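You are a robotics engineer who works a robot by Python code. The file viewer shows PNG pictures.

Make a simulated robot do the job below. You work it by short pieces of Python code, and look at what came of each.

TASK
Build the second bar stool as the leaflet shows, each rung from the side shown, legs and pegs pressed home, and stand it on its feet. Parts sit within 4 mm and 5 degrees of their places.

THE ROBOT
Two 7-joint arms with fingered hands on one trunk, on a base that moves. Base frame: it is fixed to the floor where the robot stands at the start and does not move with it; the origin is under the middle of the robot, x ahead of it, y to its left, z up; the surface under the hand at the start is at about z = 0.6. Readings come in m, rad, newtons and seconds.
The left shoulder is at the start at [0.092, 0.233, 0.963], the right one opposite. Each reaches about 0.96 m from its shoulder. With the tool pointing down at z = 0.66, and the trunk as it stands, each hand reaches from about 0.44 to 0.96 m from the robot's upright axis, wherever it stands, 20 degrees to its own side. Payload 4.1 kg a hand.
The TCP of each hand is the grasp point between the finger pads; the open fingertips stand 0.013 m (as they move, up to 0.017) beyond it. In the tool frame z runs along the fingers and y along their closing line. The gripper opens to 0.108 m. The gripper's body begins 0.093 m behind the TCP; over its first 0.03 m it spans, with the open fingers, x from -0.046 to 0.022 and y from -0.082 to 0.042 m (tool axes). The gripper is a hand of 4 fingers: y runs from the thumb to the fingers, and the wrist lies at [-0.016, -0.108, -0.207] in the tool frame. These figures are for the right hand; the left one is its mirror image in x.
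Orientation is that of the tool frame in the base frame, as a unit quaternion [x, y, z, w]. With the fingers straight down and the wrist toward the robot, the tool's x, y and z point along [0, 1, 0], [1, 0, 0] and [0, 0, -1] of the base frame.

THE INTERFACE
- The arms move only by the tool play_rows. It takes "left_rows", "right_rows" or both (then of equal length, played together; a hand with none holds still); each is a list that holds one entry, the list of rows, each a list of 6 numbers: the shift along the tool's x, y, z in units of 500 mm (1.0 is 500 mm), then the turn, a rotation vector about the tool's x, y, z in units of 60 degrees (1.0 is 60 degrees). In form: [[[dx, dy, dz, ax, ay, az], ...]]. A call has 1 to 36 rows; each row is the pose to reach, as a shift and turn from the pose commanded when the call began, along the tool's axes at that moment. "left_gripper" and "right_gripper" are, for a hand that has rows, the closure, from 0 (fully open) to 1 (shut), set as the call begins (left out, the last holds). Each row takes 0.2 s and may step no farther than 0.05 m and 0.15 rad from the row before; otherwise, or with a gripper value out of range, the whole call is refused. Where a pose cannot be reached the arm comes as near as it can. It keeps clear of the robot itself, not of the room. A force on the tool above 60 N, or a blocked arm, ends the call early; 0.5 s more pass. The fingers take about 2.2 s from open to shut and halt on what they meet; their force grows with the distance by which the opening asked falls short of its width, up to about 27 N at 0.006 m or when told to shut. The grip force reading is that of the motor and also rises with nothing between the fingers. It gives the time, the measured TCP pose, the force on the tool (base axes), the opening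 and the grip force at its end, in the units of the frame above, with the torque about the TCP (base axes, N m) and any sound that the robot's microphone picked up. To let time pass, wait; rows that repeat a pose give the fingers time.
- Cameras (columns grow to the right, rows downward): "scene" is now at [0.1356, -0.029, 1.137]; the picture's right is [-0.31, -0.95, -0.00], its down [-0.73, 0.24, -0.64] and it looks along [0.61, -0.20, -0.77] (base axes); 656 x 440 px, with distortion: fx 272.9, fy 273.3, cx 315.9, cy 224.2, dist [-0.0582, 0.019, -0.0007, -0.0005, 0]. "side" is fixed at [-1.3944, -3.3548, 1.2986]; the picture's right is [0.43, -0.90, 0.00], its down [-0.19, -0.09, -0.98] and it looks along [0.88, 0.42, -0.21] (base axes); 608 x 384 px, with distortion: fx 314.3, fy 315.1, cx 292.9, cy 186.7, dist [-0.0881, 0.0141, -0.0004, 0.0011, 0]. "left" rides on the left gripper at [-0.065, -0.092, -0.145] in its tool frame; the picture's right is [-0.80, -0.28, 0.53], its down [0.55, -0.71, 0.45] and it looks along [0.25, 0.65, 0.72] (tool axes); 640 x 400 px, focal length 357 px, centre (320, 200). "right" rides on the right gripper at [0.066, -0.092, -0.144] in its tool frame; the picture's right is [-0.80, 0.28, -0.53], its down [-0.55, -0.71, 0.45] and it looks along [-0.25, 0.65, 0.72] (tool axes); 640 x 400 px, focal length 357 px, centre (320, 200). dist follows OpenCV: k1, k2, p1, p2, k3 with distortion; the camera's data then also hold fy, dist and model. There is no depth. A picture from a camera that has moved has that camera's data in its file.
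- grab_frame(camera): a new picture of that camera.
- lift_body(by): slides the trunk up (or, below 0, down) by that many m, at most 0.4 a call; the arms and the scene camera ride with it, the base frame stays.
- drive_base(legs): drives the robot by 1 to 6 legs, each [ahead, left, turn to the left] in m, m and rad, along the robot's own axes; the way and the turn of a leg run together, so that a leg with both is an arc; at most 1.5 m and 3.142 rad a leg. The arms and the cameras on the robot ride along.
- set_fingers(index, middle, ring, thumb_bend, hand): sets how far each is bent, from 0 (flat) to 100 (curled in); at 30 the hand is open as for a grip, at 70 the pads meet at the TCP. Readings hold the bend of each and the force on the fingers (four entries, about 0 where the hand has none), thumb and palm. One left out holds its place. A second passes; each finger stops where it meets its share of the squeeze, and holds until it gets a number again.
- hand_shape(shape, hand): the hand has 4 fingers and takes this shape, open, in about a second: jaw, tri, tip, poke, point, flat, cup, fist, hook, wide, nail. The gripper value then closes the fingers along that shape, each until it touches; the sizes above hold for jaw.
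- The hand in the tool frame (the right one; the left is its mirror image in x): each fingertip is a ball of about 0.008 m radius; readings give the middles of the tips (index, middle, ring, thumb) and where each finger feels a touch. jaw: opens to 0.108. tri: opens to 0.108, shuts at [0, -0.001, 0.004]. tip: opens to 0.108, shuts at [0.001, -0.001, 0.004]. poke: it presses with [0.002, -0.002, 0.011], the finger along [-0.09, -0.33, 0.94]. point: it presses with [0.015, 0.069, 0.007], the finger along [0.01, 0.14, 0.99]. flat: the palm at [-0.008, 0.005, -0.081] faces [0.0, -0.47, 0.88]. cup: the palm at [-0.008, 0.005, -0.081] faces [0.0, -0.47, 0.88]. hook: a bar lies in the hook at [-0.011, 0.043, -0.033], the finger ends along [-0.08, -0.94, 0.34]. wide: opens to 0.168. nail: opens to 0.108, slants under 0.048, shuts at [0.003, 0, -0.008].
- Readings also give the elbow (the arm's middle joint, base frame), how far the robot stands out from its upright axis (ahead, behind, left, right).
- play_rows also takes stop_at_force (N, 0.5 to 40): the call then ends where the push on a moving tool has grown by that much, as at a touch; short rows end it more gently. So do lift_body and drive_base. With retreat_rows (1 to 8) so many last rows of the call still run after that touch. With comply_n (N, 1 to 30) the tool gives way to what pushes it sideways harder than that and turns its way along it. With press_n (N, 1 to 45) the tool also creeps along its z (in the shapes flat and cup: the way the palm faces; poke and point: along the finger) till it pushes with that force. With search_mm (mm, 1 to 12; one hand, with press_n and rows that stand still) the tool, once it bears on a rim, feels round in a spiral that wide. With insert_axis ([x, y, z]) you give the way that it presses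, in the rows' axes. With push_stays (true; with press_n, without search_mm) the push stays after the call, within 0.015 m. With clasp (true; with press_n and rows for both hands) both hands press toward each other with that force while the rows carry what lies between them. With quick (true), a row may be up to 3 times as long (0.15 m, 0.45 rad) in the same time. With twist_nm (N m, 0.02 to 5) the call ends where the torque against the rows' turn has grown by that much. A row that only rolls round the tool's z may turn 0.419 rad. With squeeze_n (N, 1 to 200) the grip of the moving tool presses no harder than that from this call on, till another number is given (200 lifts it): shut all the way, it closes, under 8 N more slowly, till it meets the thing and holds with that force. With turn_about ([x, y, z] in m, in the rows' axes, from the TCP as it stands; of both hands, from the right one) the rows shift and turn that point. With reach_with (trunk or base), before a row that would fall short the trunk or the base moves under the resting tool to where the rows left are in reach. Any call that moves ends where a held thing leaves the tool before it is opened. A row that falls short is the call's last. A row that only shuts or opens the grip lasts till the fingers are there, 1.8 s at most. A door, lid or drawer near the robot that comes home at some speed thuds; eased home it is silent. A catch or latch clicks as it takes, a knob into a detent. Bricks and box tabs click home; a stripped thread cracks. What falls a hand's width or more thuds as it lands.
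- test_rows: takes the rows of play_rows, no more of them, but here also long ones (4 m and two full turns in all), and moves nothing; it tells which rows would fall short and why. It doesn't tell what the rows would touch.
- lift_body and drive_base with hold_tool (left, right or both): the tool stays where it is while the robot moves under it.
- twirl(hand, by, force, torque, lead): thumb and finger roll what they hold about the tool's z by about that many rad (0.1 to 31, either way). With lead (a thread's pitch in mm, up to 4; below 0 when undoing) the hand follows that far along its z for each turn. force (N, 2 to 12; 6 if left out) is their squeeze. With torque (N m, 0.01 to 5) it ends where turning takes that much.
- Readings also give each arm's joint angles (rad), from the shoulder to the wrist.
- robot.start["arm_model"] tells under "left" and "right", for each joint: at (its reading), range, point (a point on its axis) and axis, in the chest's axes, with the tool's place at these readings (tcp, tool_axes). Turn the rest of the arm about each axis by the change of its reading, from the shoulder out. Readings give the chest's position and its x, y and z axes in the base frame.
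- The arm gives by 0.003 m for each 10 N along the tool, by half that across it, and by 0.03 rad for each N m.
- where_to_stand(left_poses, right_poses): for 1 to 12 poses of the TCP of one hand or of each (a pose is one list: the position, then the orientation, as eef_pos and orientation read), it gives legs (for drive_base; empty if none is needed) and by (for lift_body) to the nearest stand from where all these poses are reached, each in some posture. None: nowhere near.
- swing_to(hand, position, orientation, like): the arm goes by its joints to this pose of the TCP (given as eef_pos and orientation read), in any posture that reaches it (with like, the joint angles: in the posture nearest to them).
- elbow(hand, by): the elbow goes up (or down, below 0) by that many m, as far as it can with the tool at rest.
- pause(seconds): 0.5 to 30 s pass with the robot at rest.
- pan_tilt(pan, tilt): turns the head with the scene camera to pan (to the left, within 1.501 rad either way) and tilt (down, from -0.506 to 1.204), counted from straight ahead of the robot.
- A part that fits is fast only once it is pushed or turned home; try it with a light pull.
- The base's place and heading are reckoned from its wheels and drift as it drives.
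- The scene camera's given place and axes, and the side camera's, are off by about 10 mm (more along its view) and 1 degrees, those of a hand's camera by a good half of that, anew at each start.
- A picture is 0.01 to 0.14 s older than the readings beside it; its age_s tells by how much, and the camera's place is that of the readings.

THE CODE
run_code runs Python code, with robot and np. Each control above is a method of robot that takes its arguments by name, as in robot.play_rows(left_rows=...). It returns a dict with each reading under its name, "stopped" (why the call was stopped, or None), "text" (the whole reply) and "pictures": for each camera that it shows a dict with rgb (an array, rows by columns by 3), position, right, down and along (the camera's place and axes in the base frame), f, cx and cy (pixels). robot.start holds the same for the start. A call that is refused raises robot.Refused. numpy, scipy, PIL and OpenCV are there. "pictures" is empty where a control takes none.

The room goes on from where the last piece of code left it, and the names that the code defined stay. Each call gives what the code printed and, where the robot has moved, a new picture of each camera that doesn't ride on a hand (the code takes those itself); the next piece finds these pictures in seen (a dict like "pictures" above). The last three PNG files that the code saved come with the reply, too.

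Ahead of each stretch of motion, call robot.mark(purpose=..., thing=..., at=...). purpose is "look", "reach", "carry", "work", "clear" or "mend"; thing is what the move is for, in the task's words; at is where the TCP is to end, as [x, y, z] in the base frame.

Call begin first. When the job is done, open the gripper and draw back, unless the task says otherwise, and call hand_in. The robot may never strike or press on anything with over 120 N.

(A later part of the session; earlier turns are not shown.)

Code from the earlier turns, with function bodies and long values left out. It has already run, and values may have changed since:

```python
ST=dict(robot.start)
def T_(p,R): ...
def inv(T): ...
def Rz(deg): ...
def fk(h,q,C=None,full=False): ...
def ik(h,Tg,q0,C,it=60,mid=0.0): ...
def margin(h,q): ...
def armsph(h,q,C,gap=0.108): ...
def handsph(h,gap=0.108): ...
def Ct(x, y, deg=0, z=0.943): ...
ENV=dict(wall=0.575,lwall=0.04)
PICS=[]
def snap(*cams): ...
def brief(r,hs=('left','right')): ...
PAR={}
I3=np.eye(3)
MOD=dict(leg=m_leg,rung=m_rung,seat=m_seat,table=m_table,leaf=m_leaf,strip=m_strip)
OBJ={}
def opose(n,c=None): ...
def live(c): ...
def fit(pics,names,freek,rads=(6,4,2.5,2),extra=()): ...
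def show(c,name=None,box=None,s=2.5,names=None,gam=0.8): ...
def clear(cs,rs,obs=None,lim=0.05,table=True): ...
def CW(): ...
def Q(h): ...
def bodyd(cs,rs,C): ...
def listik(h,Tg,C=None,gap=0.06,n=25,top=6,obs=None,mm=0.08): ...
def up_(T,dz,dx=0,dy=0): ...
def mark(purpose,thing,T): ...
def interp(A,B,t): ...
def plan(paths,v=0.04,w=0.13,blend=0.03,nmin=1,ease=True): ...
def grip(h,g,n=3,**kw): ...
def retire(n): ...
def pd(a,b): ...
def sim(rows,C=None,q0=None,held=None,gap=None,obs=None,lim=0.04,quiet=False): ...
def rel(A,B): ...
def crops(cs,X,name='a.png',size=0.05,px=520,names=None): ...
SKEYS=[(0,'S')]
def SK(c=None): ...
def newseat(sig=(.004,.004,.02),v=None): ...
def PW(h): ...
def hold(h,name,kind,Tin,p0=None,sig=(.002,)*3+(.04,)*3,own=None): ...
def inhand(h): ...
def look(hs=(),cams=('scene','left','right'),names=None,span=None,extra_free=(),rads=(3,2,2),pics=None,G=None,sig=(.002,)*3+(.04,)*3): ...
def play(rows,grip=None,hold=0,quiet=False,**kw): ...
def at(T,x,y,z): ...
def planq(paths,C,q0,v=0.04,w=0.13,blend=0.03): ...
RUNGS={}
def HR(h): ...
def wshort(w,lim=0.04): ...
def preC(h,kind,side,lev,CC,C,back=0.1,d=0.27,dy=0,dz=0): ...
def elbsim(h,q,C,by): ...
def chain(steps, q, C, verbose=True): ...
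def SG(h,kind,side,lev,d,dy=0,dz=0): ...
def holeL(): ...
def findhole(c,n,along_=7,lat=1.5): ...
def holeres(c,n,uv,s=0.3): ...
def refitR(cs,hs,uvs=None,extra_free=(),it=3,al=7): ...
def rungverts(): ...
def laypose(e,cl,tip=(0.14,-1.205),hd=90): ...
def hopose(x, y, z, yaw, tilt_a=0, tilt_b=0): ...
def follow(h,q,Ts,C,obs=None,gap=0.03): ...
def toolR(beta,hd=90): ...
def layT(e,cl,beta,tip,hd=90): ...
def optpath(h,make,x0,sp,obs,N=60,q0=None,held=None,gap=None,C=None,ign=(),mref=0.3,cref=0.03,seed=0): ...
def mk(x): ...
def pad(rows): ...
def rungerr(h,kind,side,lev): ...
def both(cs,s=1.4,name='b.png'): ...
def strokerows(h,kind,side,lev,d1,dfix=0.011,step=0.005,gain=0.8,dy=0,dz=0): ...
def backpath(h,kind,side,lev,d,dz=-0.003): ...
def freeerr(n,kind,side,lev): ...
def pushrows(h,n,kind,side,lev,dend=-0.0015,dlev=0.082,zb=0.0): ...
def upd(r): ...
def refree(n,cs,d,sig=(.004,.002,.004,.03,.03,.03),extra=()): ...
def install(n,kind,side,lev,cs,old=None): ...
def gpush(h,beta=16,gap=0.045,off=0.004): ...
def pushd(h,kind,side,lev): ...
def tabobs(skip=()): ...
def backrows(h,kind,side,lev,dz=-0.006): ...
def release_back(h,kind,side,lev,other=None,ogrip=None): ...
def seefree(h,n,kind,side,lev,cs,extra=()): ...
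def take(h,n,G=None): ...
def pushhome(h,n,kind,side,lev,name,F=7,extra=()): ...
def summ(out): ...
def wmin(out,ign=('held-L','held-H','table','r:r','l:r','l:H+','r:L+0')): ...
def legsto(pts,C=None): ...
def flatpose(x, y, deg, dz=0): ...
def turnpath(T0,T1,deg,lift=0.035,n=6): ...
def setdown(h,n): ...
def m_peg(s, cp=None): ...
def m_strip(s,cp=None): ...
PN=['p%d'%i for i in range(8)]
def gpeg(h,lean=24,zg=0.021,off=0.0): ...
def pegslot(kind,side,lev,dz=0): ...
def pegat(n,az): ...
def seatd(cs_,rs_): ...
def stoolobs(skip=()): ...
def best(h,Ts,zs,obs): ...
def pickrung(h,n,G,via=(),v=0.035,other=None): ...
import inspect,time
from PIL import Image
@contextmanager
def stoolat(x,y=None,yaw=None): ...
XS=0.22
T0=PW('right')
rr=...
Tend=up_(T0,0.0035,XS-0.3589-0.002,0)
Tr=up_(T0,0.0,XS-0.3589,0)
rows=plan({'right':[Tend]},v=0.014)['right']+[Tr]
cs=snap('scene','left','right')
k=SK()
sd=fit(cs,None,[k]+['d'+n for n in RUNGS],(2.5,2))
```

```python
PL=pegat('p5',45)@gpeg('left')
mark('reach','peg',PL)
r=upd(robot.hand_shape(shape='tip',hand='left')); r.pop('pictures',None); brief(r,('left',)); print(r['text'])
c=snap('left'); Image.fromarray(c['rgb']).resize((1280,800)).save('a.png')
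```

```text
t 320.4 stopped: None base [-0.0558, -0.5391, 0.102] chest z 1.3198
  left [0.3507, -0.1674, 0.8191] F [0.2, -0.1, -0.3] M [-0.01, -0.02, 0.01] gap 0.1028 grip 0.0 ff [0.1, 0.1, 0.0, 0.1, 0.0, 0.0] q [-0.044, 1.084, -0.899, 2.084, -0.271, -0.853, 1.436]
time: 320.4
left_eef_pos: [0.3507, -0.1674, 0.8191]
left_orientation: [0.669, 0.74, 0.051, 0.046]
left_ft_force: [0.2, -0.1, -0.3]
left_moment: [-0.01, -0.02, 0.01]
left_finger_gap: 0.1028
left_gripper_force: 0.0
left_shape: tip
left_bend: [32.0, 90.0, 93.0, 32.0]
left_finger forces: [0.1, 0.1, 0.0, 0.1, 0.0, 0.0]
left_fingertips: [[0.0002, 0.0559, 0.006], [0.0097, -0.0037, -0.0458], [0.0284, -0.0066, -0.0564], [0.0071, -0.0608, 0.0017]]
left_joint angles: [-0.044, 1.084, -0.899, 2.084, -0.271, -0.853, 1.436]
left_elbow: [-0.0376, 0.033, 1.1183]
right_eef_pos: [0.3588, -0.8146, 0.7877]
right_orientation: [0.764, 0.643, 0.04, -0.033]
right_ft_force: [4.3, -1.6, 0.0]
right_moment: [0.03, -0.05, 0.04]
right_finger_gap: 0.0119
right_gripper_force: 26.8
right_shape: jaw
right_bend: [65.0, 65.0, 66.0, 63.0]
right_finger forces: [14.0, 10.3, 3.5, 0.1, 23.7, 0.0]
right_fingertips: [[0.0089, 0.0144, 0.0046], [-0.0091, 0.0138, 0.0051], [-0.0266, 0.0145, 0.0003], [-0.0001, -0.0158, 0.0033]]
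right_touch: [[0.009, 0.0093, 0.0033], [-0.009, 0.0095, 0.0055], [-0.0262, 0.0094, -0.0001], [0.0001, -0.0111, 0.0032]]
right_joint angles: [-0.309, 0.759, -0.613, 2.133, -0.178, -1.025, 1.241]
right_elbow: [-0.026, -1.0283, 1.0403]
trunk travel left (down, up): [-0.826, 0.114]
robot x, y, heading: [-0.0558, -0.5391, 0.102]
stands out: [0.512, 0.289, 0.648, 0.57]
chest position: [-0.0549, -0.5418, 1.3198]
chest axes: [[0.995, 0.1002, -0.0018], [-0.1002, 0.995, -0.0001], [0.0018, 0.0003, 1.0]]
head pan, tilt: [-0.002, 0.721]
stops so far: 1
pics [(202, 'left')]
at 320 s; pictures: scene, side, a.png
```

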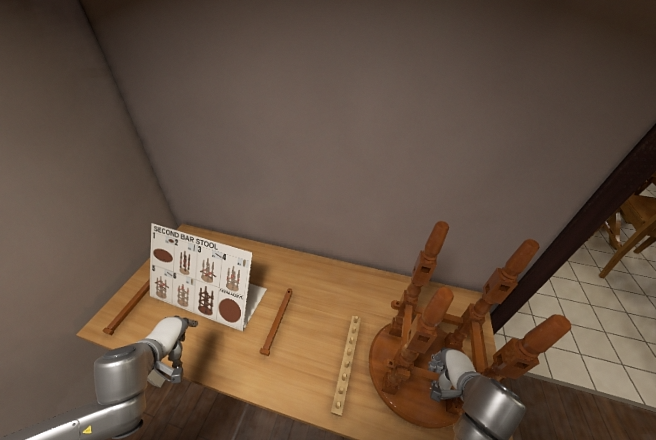

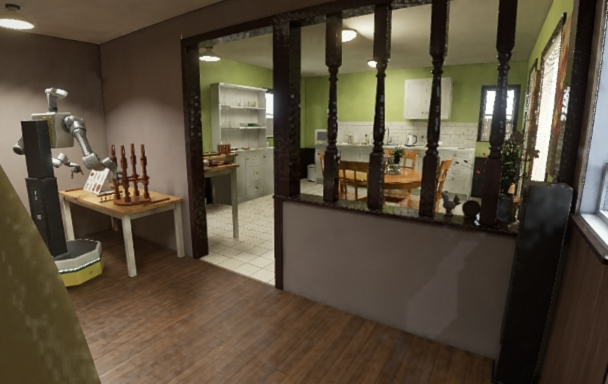

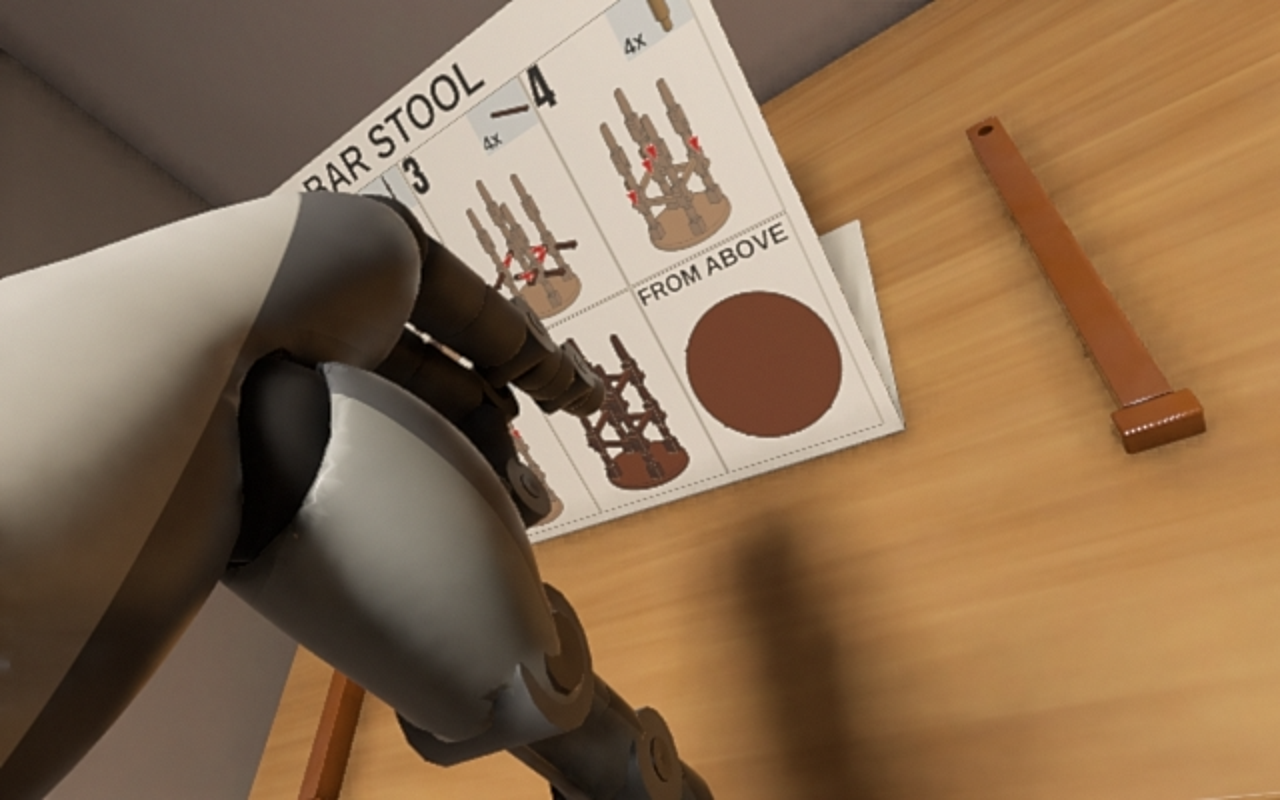

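```python
SHAPE={'left':'tip','right':'jaw'}
_handsph_jaw=handsph if '_handsph_jaw' not in globals() else _handsph_jaw
def handsph(h,gap=0.108):
    c,r=_handsph_jaw('right',gap)
    if SHAPE[h]=='tip':
        g=gap/2+0.006
        c[0]=[0.001,g,0.004]; r[0]=.009; c[1]=[0.003,g*0.85+0.01,-0.014]; r[1]=.010; c[2]=[-0.028,0.012,-0.042]; r[2]=.014; c[3]=[-0.002,-g,0.003]; r[3]=.009
        c[4]=[0.005,g*0.6+0.022,-0.032]; r[4]=.012; c[5]=[-0.012,0.02,-0.036]; r[5]=.014
    if h=='left': c[:,0]*=-1
    return c,r
def pegobs(skip=()):
    o=tabobs(skip); o['strip']=(opose('SP')@T_([.16,0,.0085],I3),np.array([.16,.012,.0085]))
    for n in PN:
        if OBJ[n]['p1']>len(PICS) and n not in skip: o[n]=(opose(n)@T_([0,0,.015],I3),np.array([.006,.006,.015]))
    return o
print(opose('SP')[:3,3],opose('p0')[:3,3],OBJ['p0'], PAR.get('peg'))
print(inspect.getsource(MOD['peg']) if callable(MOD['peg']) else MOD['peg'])
SHAPE['right']='tip'
for h,az in (('right',(240,255,270,285,300,315)),('left',(20,35,45,60,90,120))):
    for a in az:
        n='p0' if h=='right' else 'p5'; T=pegat(n,a)@gpeg(h); c,r=handsph(h,0.024); c=c@T[:3,:3].T+T[:3,3]
        print(h,a,clear(c,r,pegobs((n,)),0.03))
for h,s in (('left',('L',-1,0)),('left',('L',1,0)),('left',('H',1,0)),('right',('H',-1,0))):
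    T=pegslot(*s)@gpeg(h); c,r=handsph(h,0.0136); c=c@T[:3,:3].T+T[:3,3]; print(h,s,T[:3,3].round(3),clear(c,r,pegobs(),0.03))
SHAPE['right']='jaw'
```

```text
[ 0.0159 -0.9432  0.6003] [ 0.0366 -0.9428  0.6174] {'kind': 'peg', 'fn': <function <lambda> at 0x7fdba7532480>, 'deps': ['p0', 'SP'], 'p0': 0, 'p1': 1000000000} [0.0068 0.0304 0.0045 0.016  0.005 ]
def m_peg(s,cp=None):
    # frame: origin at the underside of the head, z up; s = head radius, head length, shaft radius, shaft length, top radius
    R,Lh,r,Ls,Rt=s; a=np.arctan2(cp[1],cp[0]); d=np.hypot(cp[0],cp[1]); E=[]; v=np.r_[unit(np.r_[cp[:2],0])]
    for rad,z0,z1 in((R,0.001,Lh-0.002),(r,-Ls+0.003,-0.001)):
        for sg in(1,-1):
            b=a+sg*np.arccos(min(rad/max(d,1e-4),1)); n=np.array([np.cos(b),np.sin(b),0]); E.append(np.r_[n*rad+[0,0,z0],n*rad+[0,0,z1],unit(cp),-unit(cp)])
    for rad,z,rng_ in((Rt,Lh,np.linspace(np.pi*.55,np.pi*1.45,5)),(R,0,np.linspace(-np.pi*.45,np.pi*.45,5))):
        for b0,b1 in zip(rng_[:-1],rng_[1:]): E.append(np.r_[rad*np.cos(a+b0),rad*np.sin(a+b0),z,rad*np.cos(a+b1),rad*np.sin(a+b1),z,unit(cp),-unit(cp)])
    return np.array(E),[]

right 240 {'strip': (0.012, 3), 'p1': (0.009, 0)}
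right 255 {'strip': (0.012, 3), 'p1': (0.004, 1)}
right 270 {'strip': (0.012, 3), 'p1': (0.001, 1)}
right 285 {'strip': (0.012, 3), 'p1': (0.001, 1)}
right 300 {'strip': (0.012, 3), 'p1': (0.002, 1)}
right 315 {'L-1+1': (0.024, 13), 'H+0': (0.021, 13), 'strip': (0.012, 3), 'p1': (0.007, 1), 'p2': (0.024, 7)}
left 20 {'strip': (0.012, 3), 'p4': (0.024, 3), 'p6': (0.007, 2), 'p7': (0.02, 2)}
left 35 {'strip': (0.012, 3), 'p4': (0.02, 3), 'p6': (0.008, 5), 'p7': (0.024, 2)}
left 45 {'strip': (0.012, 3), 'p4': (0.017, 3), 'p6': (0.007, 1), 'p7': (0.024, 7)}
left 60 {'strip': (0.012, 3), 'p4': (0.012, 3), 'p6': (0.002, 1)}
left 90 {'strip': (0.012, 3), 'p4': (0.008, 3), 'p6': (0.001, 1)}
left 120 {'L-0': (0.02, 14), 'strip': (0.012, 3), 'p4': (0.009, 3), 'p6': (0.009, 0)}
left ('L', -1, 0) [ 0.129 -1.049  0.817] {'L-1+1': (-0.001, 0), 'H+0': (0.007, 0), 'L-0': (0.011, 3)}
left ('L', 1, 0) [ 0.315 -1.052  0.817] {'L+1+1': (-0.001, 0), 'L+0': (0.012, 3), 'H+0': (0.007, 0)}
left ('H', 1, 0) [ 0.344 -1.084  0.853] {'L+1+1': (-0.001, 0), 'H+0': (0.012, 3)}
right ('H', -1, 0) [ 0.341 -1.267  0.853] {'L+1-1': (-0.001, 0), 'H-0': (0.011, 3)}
at 320 s; pictures: none, as the robot has not moved
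```

```python
M=Ct(-0.25,-1.04,0,1.32); ob=pegobs(PN)
for nm,T in (('p1',pegat('p1',45)),('p3',pegat('p3',45)),('p7',pegat('p7',30)),('L-',pegslot('L',-1,0)),('L+',pegslot('L',1,0)),('H+',pegslot('H',1,0))):
    print(nm); listik('left',T@gpeg('left'),M,0.02,top=3,obs=ob)
SHAPE['right']='tip'
for nm,T in (('p0',pegat('p0',285)),('H-',pegslot('H',-1,0))):
    print(nm); listik('right',T@gpeg('right'),M,0.02,top=3,obs=ob)
SHAPE['right']='jaw'
```

```text
p1
   [ 0.24  0.73 -1.37  1.67  0.51 -0.27  0.54] m0.85 {'strip': (0.012, 3)} elb [-0.08 -0.57  1.03]
   [ 0.06  0.64 -1.04  1.71  0.8  -0.5   0.06] m0.80 {'strip': (0.012, 3)} elb [-0.14 -0.59  1.  ]
   [ 0.19  0.72 -1.29  1.69  0.62 -0.32  0.39] m0.83 {'strip': (0.012, 3)} elb [-0.1  -0.57  1.02]
p3
   [ 0.39  0.65 -1.32  1.19 -1.05  0.3   2.16] m0.84 {'seat4': (0.05, 0), 'strip': (0.012, 3)} elb [-0.02 -0.6   1.03]
   [ 0.43  0.69 -1.41  1.55  0.87 -0.25  0.33] m0.97 {'seat3': (0.05, 0), 'seat4': (0.05, 0), 'strip': (0.012, 3)} elb [-0.02 -0.59  1.04]
   [ 0.05  0.39 -0.64  1.55  0.96 -0.83 -0.34] m0.79 {'seat4': (0.05, 0), 'strip': (0.012, 3)} elb [-0.14 -0.67  0.96]
p7
   [ 0.68  0.25 -0.82  0.64  1.66 -0.93 -1.  ] m0.60 {'strip': (0.012, 3)} elb [ 0.09 -0.76  1.04]
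   [ 0.76  0.29 -1.09  0.61  1.96 -0.84 -1.04] m0.58 {'strip': (0.012, 3)} elb [ 0.11 -0.75  1.06]
   [ 0.63  0.17 -0.47  0.62  1.32 -1.06 -1.02] m0.57 {'strip': (0.012, 3)} elb [ 0.08 -0.78  1.03]
L-
   [-0.08  0.33 -1.01  2.07 -0.29 -1.1   1.22] m0.45 {'L-1+1': (-0.001, 0), 'H+0': (0.007, 0), 'L-0': (0.012, 3)} elb [-0.2  -0.7   0.95]
   [ 0.11  0.49 -1.22  2.07 -0.3  -1.13  1.54] m0.44 {'L-1+1': (-0.001, 0), 'H+0': (0.007, 0), 'L-0': (0.012, 3)} elb [-0.13 -0.65  0.97]
   [-0.34  0.01 -0.74  2.06 -0.24 -1.06  0.7 ] m0.41 {'L-1+1': (-0.001, 0), 'H+0': (0.007, 0), 'L-0': (0.012, 3)} elb [-0.29 -0.82  0.95]
L+
   [ 0.26  0.22 -0.78  1.71  0.05 -1.03  1.07] m0.62 {'L+1+1': (-0.001, 0), 'L-1+1': (0.023, 31), 'L+0': (0.012, 3), 'H+0': (0.007, 0)} elb [-0.06 -0.74  0.96]
   [ 0.37  0.36 -0.96  1.72  0.06 -0.99  1.31] m0.76 {'L+1+1': (-0.001, 0), 'L-1+1': (0.034, 31), 'L+0': (0.012, 3), 'H+0': (0.007, 0)} elb [-0.02 -0.7   0.98]
   [ 0.13 -0.06 -0.5   1.69 -0.01 -1.07  0.67] m0.34 {'L+1+1': (-0.001, 0), 'L-1+1': (0.014, 31), 'L+0': (0.012, 3), 'H+0': (0.007, 0)} elb [-0.11 -0.84  0.95]
H+
   [ 0.95  0.17 -0.81  0.94  1.54 -1.39 -0.8 ] m0.57 {'L+1+1': (-0.001, 0), 'H+0': (0.012, 3)} elb [ 0.15 -0.81  1.12]
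   [ 0.9   0.11 -0.64  0.93  1.38 -1.48 -0.81] m0.51 {'L+1+1': (-0.001, 0), 'H+0': (0.012, 3)} elb [ 0.14 -0.83  1.1 ]
   [ 1.1   0.27 -1.2   0.92  1.95 -1.18 -0.85] m0.67 {'L+1+1': (-0.001, 0), 'H+0': (0.012, 3)} elb [ 0.18 -0.8   1.17]
p0
   [-0.16  0.18 -1.11  1.44 -0.52 -0.54  1.29] m0.58 {'L-1+1': (0.044, 11), 'strip': (0.012, 3)} elb [-0.23 -1.32  0.94]
   [-0.31  0.05 -0.92  1.46 -0.38 -0.5   0.89] m0.45 {'L-1+1': (0.044, 11), 'strip': (0.012, 3)} elb [-0.28 -1.27  0.95]
   [-0.34  0.01 -0.87  1.47 -0.33 -0.5   0.76] m0.41 {'L-1+1': (0.044, 11), 'strip': (0.012, 3)} elb [-0.29 -1.25  0.95]
H-
   [ 0.94  0.72 -1.1   1.08  2.03 -1.35 -1.1 ] m0.65 {'L+1-1': (-0.001, 0), 'H-0': (0.011, 3)} elb [ 0.14 -1.46  1.18]
   [ 0.8   0.63 -0.76  1.1   1.75 -1.53 -1.03] m0.48 {'L+1-1': (-0.001, 0), 'H-0': (0.011, 3)} elb [ 0.11 -1.45  1.13]
   [ 0.73  0.53 -0.51  1.1   1.53 -1.67 -1.02] m0.34 {'L+1-1': (-0.001, 0), 'H-0': (0.011, 3)} elb [ 0.1  -1.42  1.1 ]
at 320 s; pictures: none, as the robot has not moved
```

```python
SHAPE['right']='tip'
t0=time.time()
ob=pegobs(('p0','p1'))
Pk=pegat('p0',290)@gpeg('right'); Hs=pegslot('H',-1,0)@gpeg('right')
qP=ik('right',Pk,np.array([-0.16,0.18,-1.11,1.44,-0.52,-0.54,1.29]),M)[0]
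qL=np.array([-0.044,1.084,-0.899,2.084,-0.271,-0.853,1.436])
def azT(h,x,y,z,az,lean=24): return T_([x,y,z],Rz(az))@T_([0,0,0],gpeg(h,lean)[:3,:3])
def mk(x): return [up_(Pk,0.04),azT('right',*x[0:5]),azT('right',*x[5:10]),azT('right',*x[10:15]),up_(Hs,0.035,0.02,-0.01),up_(Hs,0.025)]
x0=[0.02,-1.10,0.71,290,24, 0.04,-1.34,0.76,300,24, 0.30,-1.39,0.87,345,24]
sp=[.015,.03,.02,10,5]*3
for Mx in (M,):
    x,b=optpath('right',mk,x0,sp,ob,N=80,q0={'right':qP,'left':qL},held={},gap={'right':0.014,'left':0.03},C=Mx,ign=('L+1-1','H-0','strip','table'),mref=0.4,cref=0.025)
    print(np.round(x,3).tolist(),b,time.time()-t0)
    sim(planq({'right':mk(x)},Mx,{'right':qP}),Mx,{'right':qP,'left':qL},held={},gap={'right':0.014},obs=ob)
SHAPE['right']='jaw'
```

```text
[-0.031, -1.083, 0.702, 284.743, 20.199, 0.008, -1.358, 0.672, 307.771, 9.071, 0.183, -1.415, 0.887, 351.617, 17.405] 1.0699999999999998 18.110608100891113
  sim right 26 rows err 0.0001 margin 0.61 [ 1.14  0.76 -1.84  0.84 -0.43  1.23  1.54] elb [ 0.16 -1.46  1.23]
    {'r:L-0': (0.032, 11, 1), 'r:strip': (0.032, 3, 0), 'r:L-1+1': (0.03, 7, 2), 'r:L-1-1': (0.035, 7, 9), 'r:L+1-1': (-0.019, 6, 22), 'r:H-0': (0.036, 3, 25)}
at 320 s; pictures: none, as the robot has not moved
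```

```python
def obsarr(obs):
    ks=list(obs); return ks,np.array([inv(obs[k][0]) for k in ks]),np.array([obs[k][1] for k in ks])
TABLEBOX=(T_([0.281,-0.717,0.55],I3),np.array([0.306,0.711,0.05]))
def dall(cs,rs,OA):
    ks,Ti,hf=OA; P=np.einsum('kij,nj->kni',Ti[:,:3,:3],cs)+Ti[:,None,:3,3]; d=np.abs(P)-hf[:,None]
    return np.linalg.norm(np.maximum(d,0),axis=2)+np.minimum(d.max(2),0)-rs
def evalpath(h,Ts,C,q,obs,gap=0.014,held=None,other=None,v=0.05,w=0.18,blend=0.03,verbose=False,ends=0.03,rows=None):
    # clearance may be as small as at the two ends near these ends
    rows=rows or planq({h:Ts},C,{h:q},v=v,w=w,blend=blend)[h]; OA=obsarr({**obs,'table':TABLEBOX}); T0=fk(h,q,C); D=[];mm=9;ee=0;q6=-9;dq=0;Qs=[]
    for T in [T0]+rows:
        q2,a,b=ik(h,T,q,C,20); dq=max(dq,np.abs(q2-q).max()); q=q2; Qs.append(q); mm=min(mm,margin(h,q)); ee=max(ee,a,b*.3); q6=max(q6,q[5])
        cs,rs=armsph(h,q,C,gap); na=len(cs)
        if held is not None: cs=np.r_[cs,held[0]@T[:3,:3].T+T[:3,3]]; rs=np.r_[rs,held[1]]
        d=dall(cs,rs,OA); ex=[ENV['wall']-cs[:,0]-rs,ENV['lwall']-cs[:,1]-rs,bodyd(cs,rs,C)]
        ex.append(pd((cs,rs),other).min(1) if other is not None else np.ones(len(cs)))
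        s=np.ones(len(cs))
        if held is not None: s[na:]=pd((cs[na:],rs[na:]),(cs[16:na],rs[16:na])).min(1)
        D.append(np.vstack([d]+ex+[s]))
    D=np.array(D); names=OA[0]+['wall','lwall','body','other','self']; P=np.array([T0[:3,3]]+[T[:3,3] for T in rows])
    d0=np.linalg.norm(P-P[0],axis=1)[:,None,None]; d1=np.linalg.norm(P-P[-1],axis=1)[:,None,None]
    req=np.minimum(np.minimum(D[0][None]-0.001+np.maximum(d0-ends,0)*0.4,D[-1][None]-0.001+np.maximum(d1-ends,0)*0.4),0.025)
    slack=D-req; i=np.unravel_index(slack.argmin(),slack.shape)
    out=dict(m=mm,e=ee,q6=q6,dq=dq,slack=slack.min(),where=(int(i[0]),names[i[1]],int(i[2]),round(float(D[i]),3)),n=len(rows),q=q,Qs=np.array(Qs))
    if verbose:
        w_={names[k]:(round(float(D[:,k].min()),3),)+tuple(int(z) for z in np.unravel_index(D[:,k].argmin(),D[:,k].shape)[::-1]) for k in range(len(names)) if D[:,k].min()<0.03}
        print('  %s n%d m%.2f e%.4f q6max%.2f dq%.2f slack%.3f'%(h[0],len(rows),mm,ee,q6,dq,slack.min()),q.round(2),w_)
    return out
def pcost(o,mref=0.4,q6lim=-0.15):
    return -(max(0,mref-o['m'])*3+o['e']*100+max(0,o['q6']-q6lim)*2+max(0,-o['slack'])*60+max(0,o['dq']-0.35)*2+0.012*o['n'])
def opt2(f,x0,sp,N=100,seed=0):
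    rs=np.random.RandomState(seed); x=np.array(x0,float); b=f(x); sp=np.array(sp,float)
    for i in range(N):
        y=x+sp*rs.randn(len(x))*(1 if i<N*.5 else 0.4)*(rs.rand(len(x))<0.5); v=f(y)
        if v>b: x,b=y,v
    return x,b
SHAPE['right']='tip'; t0=time.time()
def mk(x): return [up_(Pk,0.04),azT('right',*x[0:5]),azT('right',*x[5:10]),azT('right',*x[10:15]),up_(Hs,0.035,0.03,-0.02),up_(Hs,0.025,0.001)]
x0=[-0.0,-1.10,0.70,285,24, 0.02,-1.36,0.74,300,24, 0.30,-1.42,0.87,345,24]
evalpath('right',mk(x0),M,qP,ob,verbose=True)
x,b=opt2(lambda x:pcost(evalpath('right',mk(x),M,qP,ob)),x0,sp,200); print(np.round(x,3).tolist(),b,time.time()-t0)
o=evalpath('right',mk(x),M,qP,ob,verbose=True); print(o['Qs'].round(2))
SHAPE['right']='jaw'
```

```text
r n21 m0.57 e0.0001 q6max1.33 dq0.27 slack-0.008 [ 1.16  0.76 -1.88  0.84 -0.39  1.23  1.53] {'L+1-1': (-0.0, 0, 21), 'L-1+1': (0.018, 7, 3), 'L-1-1': (0.017, 7, 8), 'H-0': (0.021, 11, 7), 'L-0': (0.022, 7, 8), 'strip': (0.012, 3, 0), 'table': (0.029, 3, 0)}
[-0.046, -1.083, 0.716, 330.374, 23.896, 0.019, -1.397, 0.673, 309.236, 15.521, 0.327, -1.446, 0.869, 324.286, 8.258] -3.0639250852618867 23.980618238449097
  r n24 m0.40 e0.0001 q6max1.23 dq0.22 slack0.001 [ 1.26  0.74 -2.16  0.9  -0.14  1.17  1.42] {'L+1-1': (-0.0, 0, 24), 'L-1-1': (0.029, 7, 9), 'L-0': (0.029, 11, 2), 'strip': (0.012, 3, 0), 'table': (0.029, 3, 0)}
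[[-0.1   0.22 -1.18  1.46 -0.42 -0.53  1.24]
 [-0.08  0.25 -1.2   1.56 -0.39 -0.61  1.23]
 [-0.01  0.41 -1.3   1.73 -0.24 -0.63  1.14]
 [ 0.09  0.56 -1.41  1.83 -0.12 -0.58  1.06]
 [ 0.2   0.69 -1.53  1.91 -0.01 -0.5   0.97]
 [ 0.3   0.8  -1.65  1.97  0.06 -0.41  0.89]
 [ 0.28  0.9  -1.63  1.97  0.04 -0.33  0.88]
 [ 0.21  0.98 -1.56  1.94  0.02 -0.25  0.88]
 [ 0.14  1.05 -1.48  1.9  -0.   -0.16  0.89]
 [ 0.08  1.1  -1.4   1.84 -0.01 -0.08  0.89]
 [ 0.01  1.14 -1.31  1.77  0.    0.01  0.88]
 [-0.04  1.16 -1.23  1.69  0.03  0.1   0.87]
 [ 0.03  1.21 -1.26  1.66  0.05  0.15  0.89]
 [ 0.19  1.26 -1.37  1.67  0.06  0.16  0.96]
 [ 0.37  1.3  -1.5   1.67  0.05  0.2   1.03]
 [ 0.55  1.32 -1.63  1.64  0.04  0.25  1.11]
 [ 0.72  1.32 -1.76  1.58  0.01  0.32  1.18]
 [ 0.87  1.31 -1.85  1.51 -0.01  0.4   1.26]
 [ 0.99  1.28 -1.93  1.42 -0.04  0.49  1.32]
 [ 1.11  1.2  -2.    1.28 -0.07  0.63  1.38]
 [ 1.18  1.07 -2.07  1.16 -0.1   0.81  1.41]
 [ 1.23  0.93 -2.12  1.01 -0.11  1.    1.42]
 [ 1.24  0.76 -2.16  0.8  -0.1   1.22  1.4 ]
 [ 1.26  0.72 -2.16  0.81 -0.12  1.23  1.41]
 [ 1.26  0.74 -2.16  0.9  -0.14  1.17  1.42]]
at 320 s; pictures: none, as the robot has not moved
```

```python
C0=CW(); ob=pegobs(('p1',)); qL=Q('left')
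Ls=pegslot('L',-1,0)@gpeg('left')
for az in (35,45,55,120,135):
    PL=pegat('p1',az)@gpeg('left'); print(az)
    o=evalpath('left',[up_(PL,0.09,-0.0,0.03),up_(PL,0.04),PL],C0,qL,ob,0.024,verbose=True)
    o2=evalpath('left',[up_(PL,0.05),up_(Ls,0.03,0,0.05),up_(Ls,0.028,0,0.002)],C0,o['q'],ob,0.014,verbose=True)
```

```text
35
  l n12 m0.38 e0.0001 q6max0.11 dq0.24 slack0.001 [ 1.    0.21 -2.19  1.26  1.09  0.11  0.58] {'strip': (0.012, 3, 12), 'p0': (0.02, 3, 12), 'p2': (0.008, 5, 12), 'p3': (0.023, 2, 12), 'table': (0.029, 3, 12)}
  l n9 m0.38 e0.0001 q6max0.11 dq0.34 slack0.001 [ 0.37  0.09 -1.23  1.76 -0.07 -1.15  1.31] {'L-1+1': (0.001, 0, 9), 'H+0': (0.013, 0, 9), 'strip': (0.012, 3, 0), 'p0': (0.021, 3, 0), 'p2': (0.008, 5, 0), 'p3': (0.023, 2, 0), 'table': (0.029, 3, 0), 'body': (0.028, 20, 9)}
45
  l n12 m0.43 e0.0001 q6max-0.14 dq0.16 slack0.001 [ 0.76  0.32 -1.83  1.31  0.77 -0.14  0.67] {'strip': (0.012, 3, 12), 'p0': (0.017, 3, 12), 'p2': (0.007, 1, 12), 'p3': (0.024, 7, 12), 'table': (0.029, 3, 12)}
  l n8 m0.50 e0.0002 q6max-0.14 dq0.19 slack0.001 [ 0.39  0.1  -1.25  1.76 -0.07 -1.15  1.34] {'L-1+1': (0.001, 0, 8), 'H+0': (0.013, 0, 8), 'strip': (0.012, 3, 0), 'p0': (0.019, 3, 0), 'p2': (0.008, 1, 0), 'p3': (0.024, 7, 0), 'table': (0.029, 3, 0)}
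55
  l n12 m0.43 e0.0001 q6max-0.27 dq0.16 slack0.001 [ 0.57  0.35 -1.61  1.34  0.49 -0.27  0.82] {'strip': (0.012, 3, 12), 'p0': (0.014, 3, 12), 'p2': (0.003, 1, 12), 'p3': (0.027, 7, 12), 'table': (0.029, 3, 12)}
  l n7 m0.50 e0.0001 q6max-0.27 dq0.20 slack0.001 [ 0.39  0.1  -1.25  1.76 -0.07 -1.15  1.34] {'L-1+1': (0.001, 0, 7), 'H+0': (0.013, 0, 7), 'strip': (0.012, 3, 0), 'p0': (0.017, 3, 0), 'p2': (0.005, 1, 0), 'p3': (0.027, 7, 0), 'table': (0.029, 3, 0)}
120
  l n12 m0.42 e0.0000 q6max-0.81 dq0.18 slack0.001 [ 0.01  0.09 -1.12  1.25 -0.75 -0.81  1.96] {'strip': (0.012, 3, 12), 'p0': (0.009, 3, 12), 'p2': (0.009, 0, 12), 'table': (0.029, 3, 12)}
  l n7 m0.48 e0.0001 q6max-0.81 dq0.18 slack0.001 [ 0.36  0.08 -1.22  1.76 -0.08 -1.15  1.29] {'L-1+1': (0.001, 0, 7), 'H+0': (0.013, 0, 7), 'strip': (0.012, 3, 0), 'p0': (0.011, 8, 0), 'p2': (0.012, 1, 0), 'table': (0.029, 3, 0), 'body': (0.026, 20, 7)}
135
  l n12 m0.41 e0.0000 q6max-0.85 dq0.18 slack0.001 [-0.01  0.   -1.12  1.18 -0.84 -0.99  2.19] {'strip': (0.012, 3, 12), 'p0': (0.011, 8, 12), 'p2': (0.013, 0, 12), 'table': (0.029, 3, 12), 'body': (0.012, 20, 12)}
  l n8 m0.41 e0.0000 q6max-0.99 dq0.20 slack-0.003 [ 0.34  0.07 -1.21  1.76 -0.08 -1.15  1.27] {'L-1+1': (0.001, 0, 8), 'H+0': (0.013, 0, 8), 'strip': (0.012, 3, 0), 'p0': (0.011, 8, 0), 'p2': (0.015, 0, 0), 'table': (0.029, 3, 0), 'body': (0.012, 20, 0)}
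at 320 s; pictures: none, as the robot has not moved
```

```python
PL=pegat('p1',45)@gpeg('left'); Tr0=PW('right')
pr=[up_(Tr0,0.037),up_(Tr0,0.037,-0.05),at(Tr0,0.02,-1.16,0.77)]
rr=[Tr0,Tr0,Tr0]+plan({'right':pr},v=0.03,blend=0.015)['right']
rl=plan({'left':[up_(PL,0.09,0,0.03),up_(PL,0.026)]},nmin=len(rr))['left']
rows=pad({'right':rr,'left':rl})
sim(rows,obs=pegobs(),gap={'right':0.045,'left':0.03})
mark('reach','peg',up_(PL,0.026))
r=play(rows,{'right':0.58,'left':0.78})
print(ST['left_fingertips'],ST['left_finger_gap'])
cs=snap('scene','left','right'); k=SK(); sd=fit(cs,None,[k,'p1'],(4,2.5,2)); print(PAR[k],PAR['p1'],sd['p1'],rel(up_(PL,0.026),PW('left')))
both(cs)
```

```text
sim right 14 rows err 0.0000 margin 0.22 [-0.55  0.69 -0.67  2.17 -0.45 -0.94  1.3 ] elb [-0.31 -1.43  1.05]
  sim left 14 rows err 0.0001 margin 0.43 [ 0.76  0.37 -1.78  1.42  0.73 -0.21  0.69] elb [-0.08 -0.57  1.05]
    {'r:L-1-1': (0.018, 11, 0), 'r:H-0': (0.037, 7, 0), 'r:L-0': (0.007, 0, 0), 'l:p0': (0.021, 3, 13), 'l:p1': (0.012, 3, 13), 'l:p2': (0.018, 0, 13), 'l:strip': (0.038, 3, 13)}
t 324.7 stopped: None base [-0.0558, -0.5391, 0.101] chest z 1.3195
  right [0.2544, -0.7888, 0.7696] F [0.2, -0.6, 0.3] M [0.0, 0.02, 0.02] gap 0.0439 grip 0.1 ff [0.0, 0.0, 0.0, 0.0, 0.1, 0.1] q [-0.548, 0.682, -0.668, 2.169, -0.456, -0.944, 1.302]
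  left [0.3491, -0.5847, 0.6681] F [-0.3, -0.1, 0.2] M [0.0, -0.02, -0.04] gap 0.0248 grip 0.0 ff [0.0, 0.0, 0.1, 0.0, 0.1, 0.0] q [0.744, 0.38, -1.756, 1.431, 0.735, -0.229, 0.661]
  err right [-0.2 -0.7  0.4 -0.2 -3.2  7.7]
  err left [ 0.2  0.6 -0.4  0.2 -1.9 -3.9]
[]
[[-0.0008, 0.019, 0.0037], [0.0101, -0.0036, -0.0512], [0.0279, -0.0068, -0.0602], [0.0004, -0.0201, 0.0029]] 0.0248
pics [(203, 'scene'), (204, 'left'), (205, 'right')]
median resid 0.22 px 1802
[ 0.219  -1.1734 -0.0164] [0.0005 0.0003] [0.0001 0.0001] [-0.07 -0.85 -0.58 -0.14 -0.02 -0.16]
at 325 s; pictures: scene, side, b.png
```

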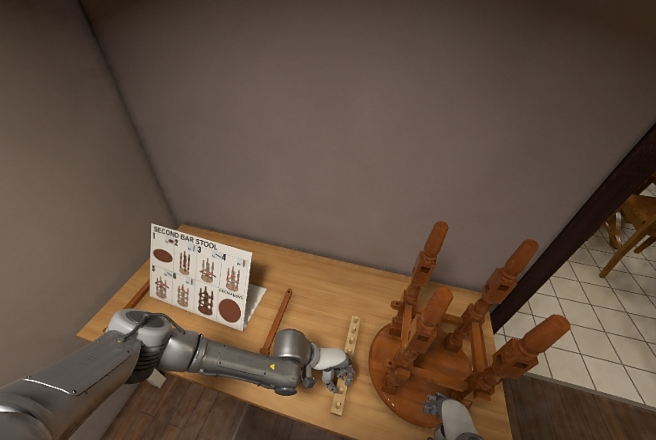

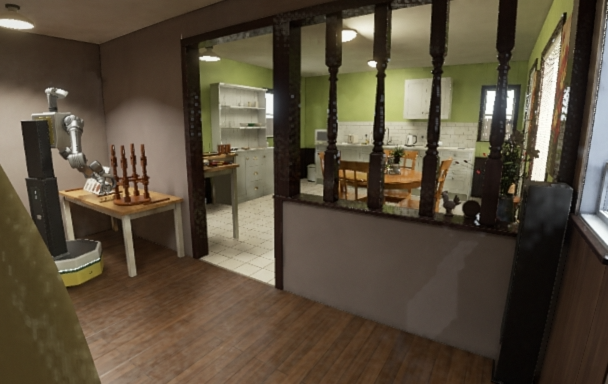

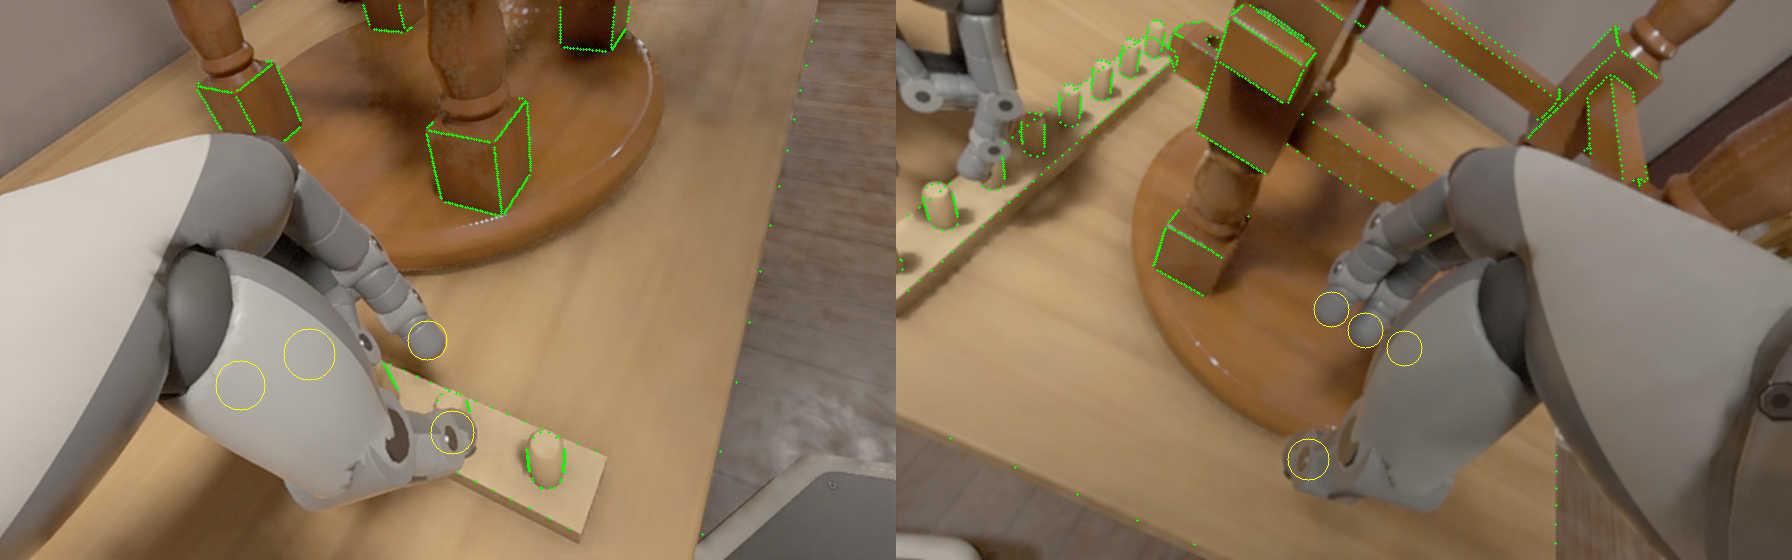

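```python
GP={h:gpeg(h,24,0.021,0.0005) for h in('left','right')}
PL=pegat('p1',45)@GP['left']; T0=PW('left')
Tg=interp(up_(T0,-0.026),PL,0.85)
mark('reach','peg',Tg)
r=play({'left':[up_(Tg,0.02),up_(Tg,0.011),up_(Tg,0.004),Tg]})
cs=snap('scene','left','right'); sd=fit(cs,None,[],(3,2,2)); print(rel(PL,PW('left')))
crops(cs[1:],opose('p1')[:3,3]+[0,0,0.02],'a.png',0.04,700)
```

```text
t 326.0 stopped: None base [-0.0558, -0.5391, 0.101] chest z 1.3195
  left [0.3499, -0.5846, 0.6433] F [0.6, -0.3, 0.4] M [0.03, 0.01, -0.02] gap 0.0248 grip 0.1 ff [0.0, 0.0, 0.0, 0.0, 0.1, 0.0] q [0.754, 0.326, -1.82, 1.321, 0.801, -0.147, 0.625]
  err left [-0.4  0.7 -1.5  1.7 -0.6  6.5]
[]
pics [(206, 'scene'), (207, 'left'), (208, 'right')]
median resid 0.21 px 1782
[-0.61  0.24 -0.02  0.06 -0.13  0.3 ]
at 326 s; pictures: scene, side, a.png
```

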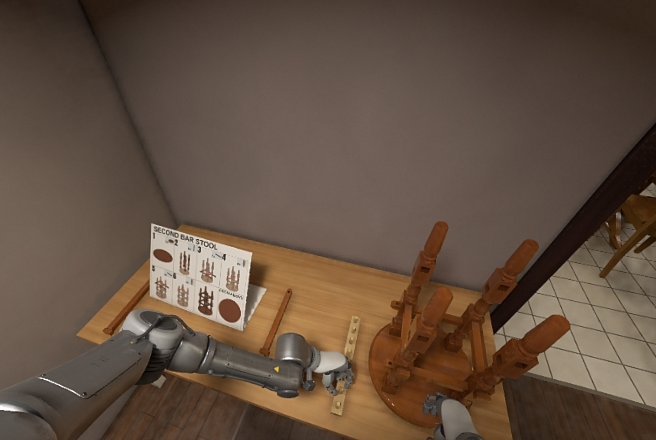

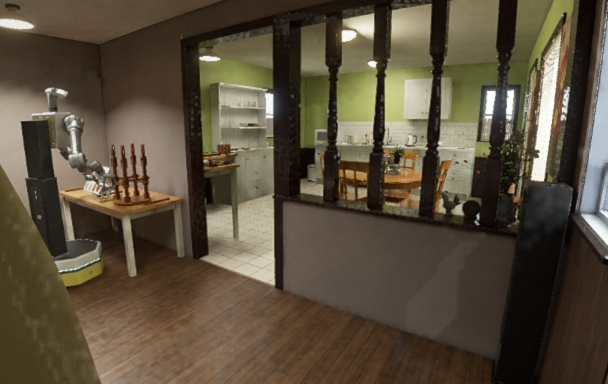

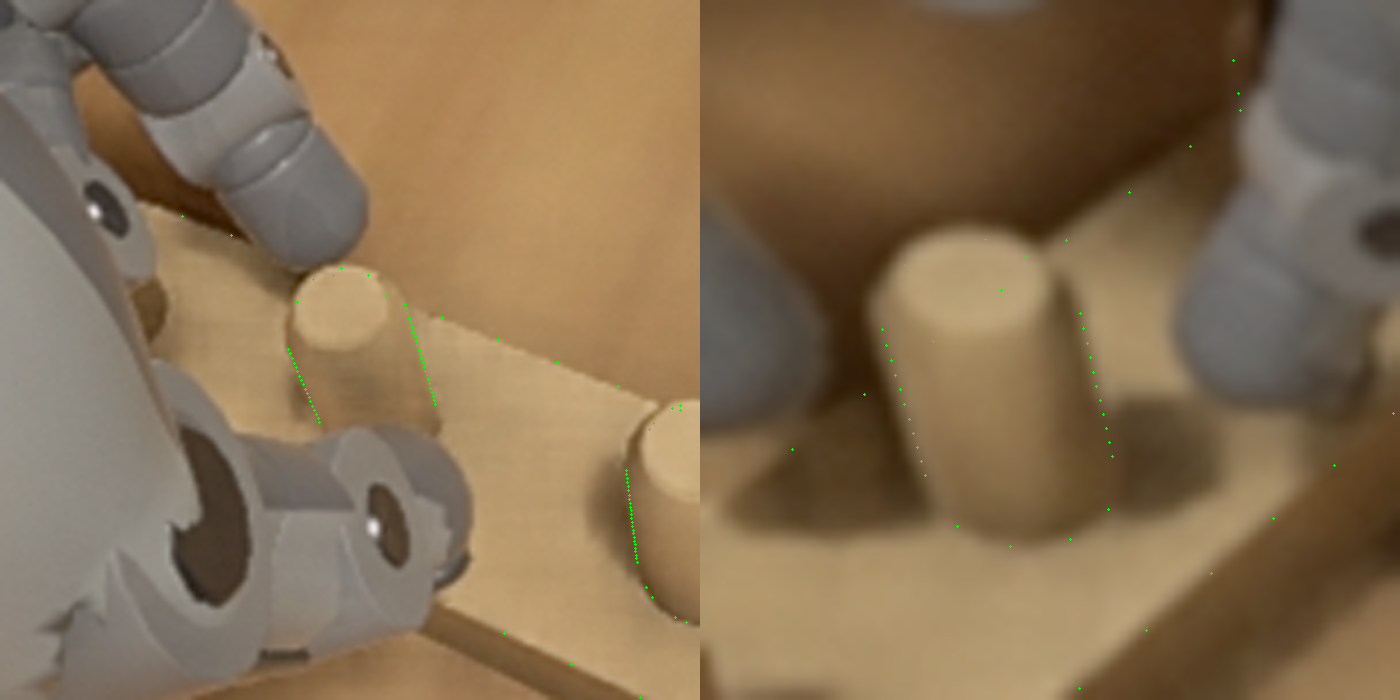

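```python
r=grip('left',1.0,3,squeeze_n=10)
T0=PW('left'); Gin=inv(T0)@pegat('p1',45); retire('p1'); hold('left','p1','peg',Gin)
mark('carry','peg',Ls)
r=play({'left':[up_(T0,z) for z in (0.005,0.013,0.024,0.036)]})
print(ST['left_fingertips'],ST.get('left_touch'))
cs=snap('scene','left','right'); sd=fit(cs,[n for n in live(cs[1]) if not n.startswith('h_')],[],(3,2,2))
crops(cs[1:],(PW('left')@inhand('left'))[:3,3]+[0,0,0.008],'a.png',0.04,700)
```

```text
t 327.9 stopped: None base [-0.0558, -0.5391, 0.101] chest z 1.3195
  left [0.3513, -0.5849, 0.6429] F [-0.3, -0.8, -0.7] M [0.0, -0.03, 0.02] gap 0.009 grip 10.3 ff [9.5, 0.1, 0.0, 0.1, 9.0, 0.0] q [0.752, 0.326, -1.82, 1.319, 0.801, -0.145, 0.625]
  tips [[-0.0018, 0.0105, 0.0042], [0.0092, -0.003, -0.0589], [0.0266, -0.0064, -0.0691], [0.0001, -0.0136, 0.0035]] ['left_mean force: [0.13, -0.13, 0.04]', 'left_touch: [[-0.0004, 0.0052, 0.0041], -, -, [-0.0012, -0.0088, 0.0031]]', 'right_mean force: [-0.07, -0.07, -0.04]']
t 329.3 stopped: None base [-0.0558, -0.5391, 0.102] chest z 1.3192
  left [0.3484, -0.5844, 0.676] F [0.5, -0.3, -0.6] M [0.0, -0.05, 0.0] gap 0.0098 grip 10.4 ff [9.6, 0.0, 0.0, 0.1, 9.6, 0.1] q [0.763, 0.394, -1.768, 1.463, 0.71, -0.236, 0.7]
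  err left [ 2.9 -0.   2.9 -2.1 -1.1 -1.5]
[]
[[-0.0018, 0.0105, 0.0042], [0.0089, -0.0015, -0.0633], [0.0277, -0.0052, -0.0714], [0.0001, -0.0136, 0.0035]] [[-0.0007, 0.0057, 0.0037], None, None, [-0.0014, -0.0078, 0.0031]]
pics [(209, 'scene'), (210, 'left'), (211, 'right')]
median resid 0.21 px 1722
at 329 s; pictures: scene, side, a.png
```

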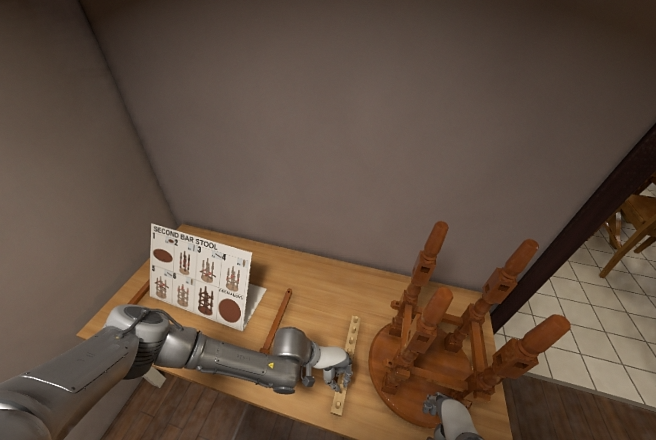

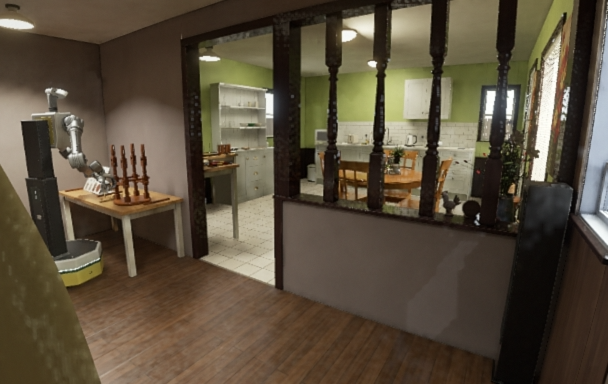

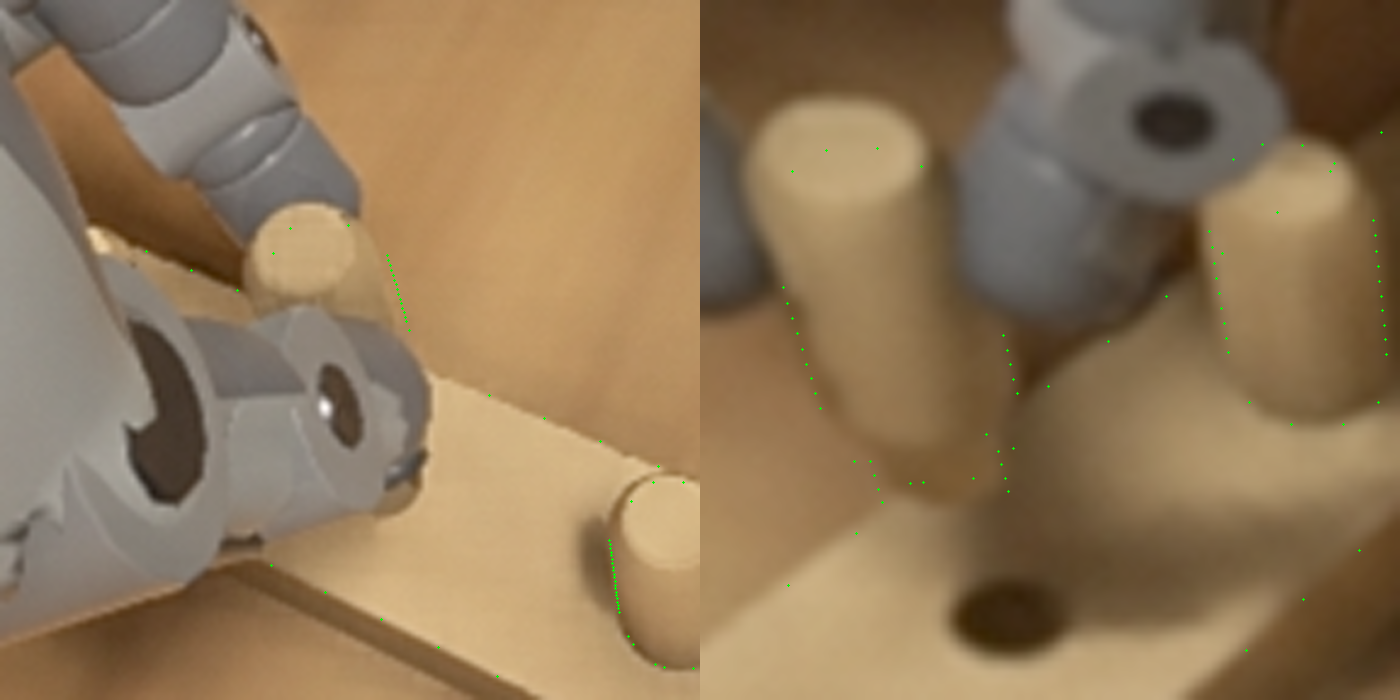

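```python
cs=look(('left',),pics=cs,sig=(.001,)*3+(.04,)*3)
crops(cs[1:],(PW('left')@inhand('left'))[:3,3]+[0,0,0.004],'a.png',0.045,800)
print(rel(T_([0,0,0],I3),inv(pegat('p1',45))@PW('left')@inhand('left')))
```

```text
median resid 0.21 px 1753
  inhand left change [  0.7   0.7  -2.5 -26.4 -11.6  14.3] sd [ 0.3  0.3  0.3 18.1 15.5 36.3]
  pic d [array([-0. ,  0.5,  0.3, -0.4, -0.5, -0.4]), array([ 0.1,  0.8, -0.5, -0.8, -0.8, -1. ]), array([-0.1,  0.4, -2.2, -1. , -0.1, -1. ])]
[-0.36  1.79 36.27 -1.66  0.6  -0.06]
at 329 s; pictures: a.png
```

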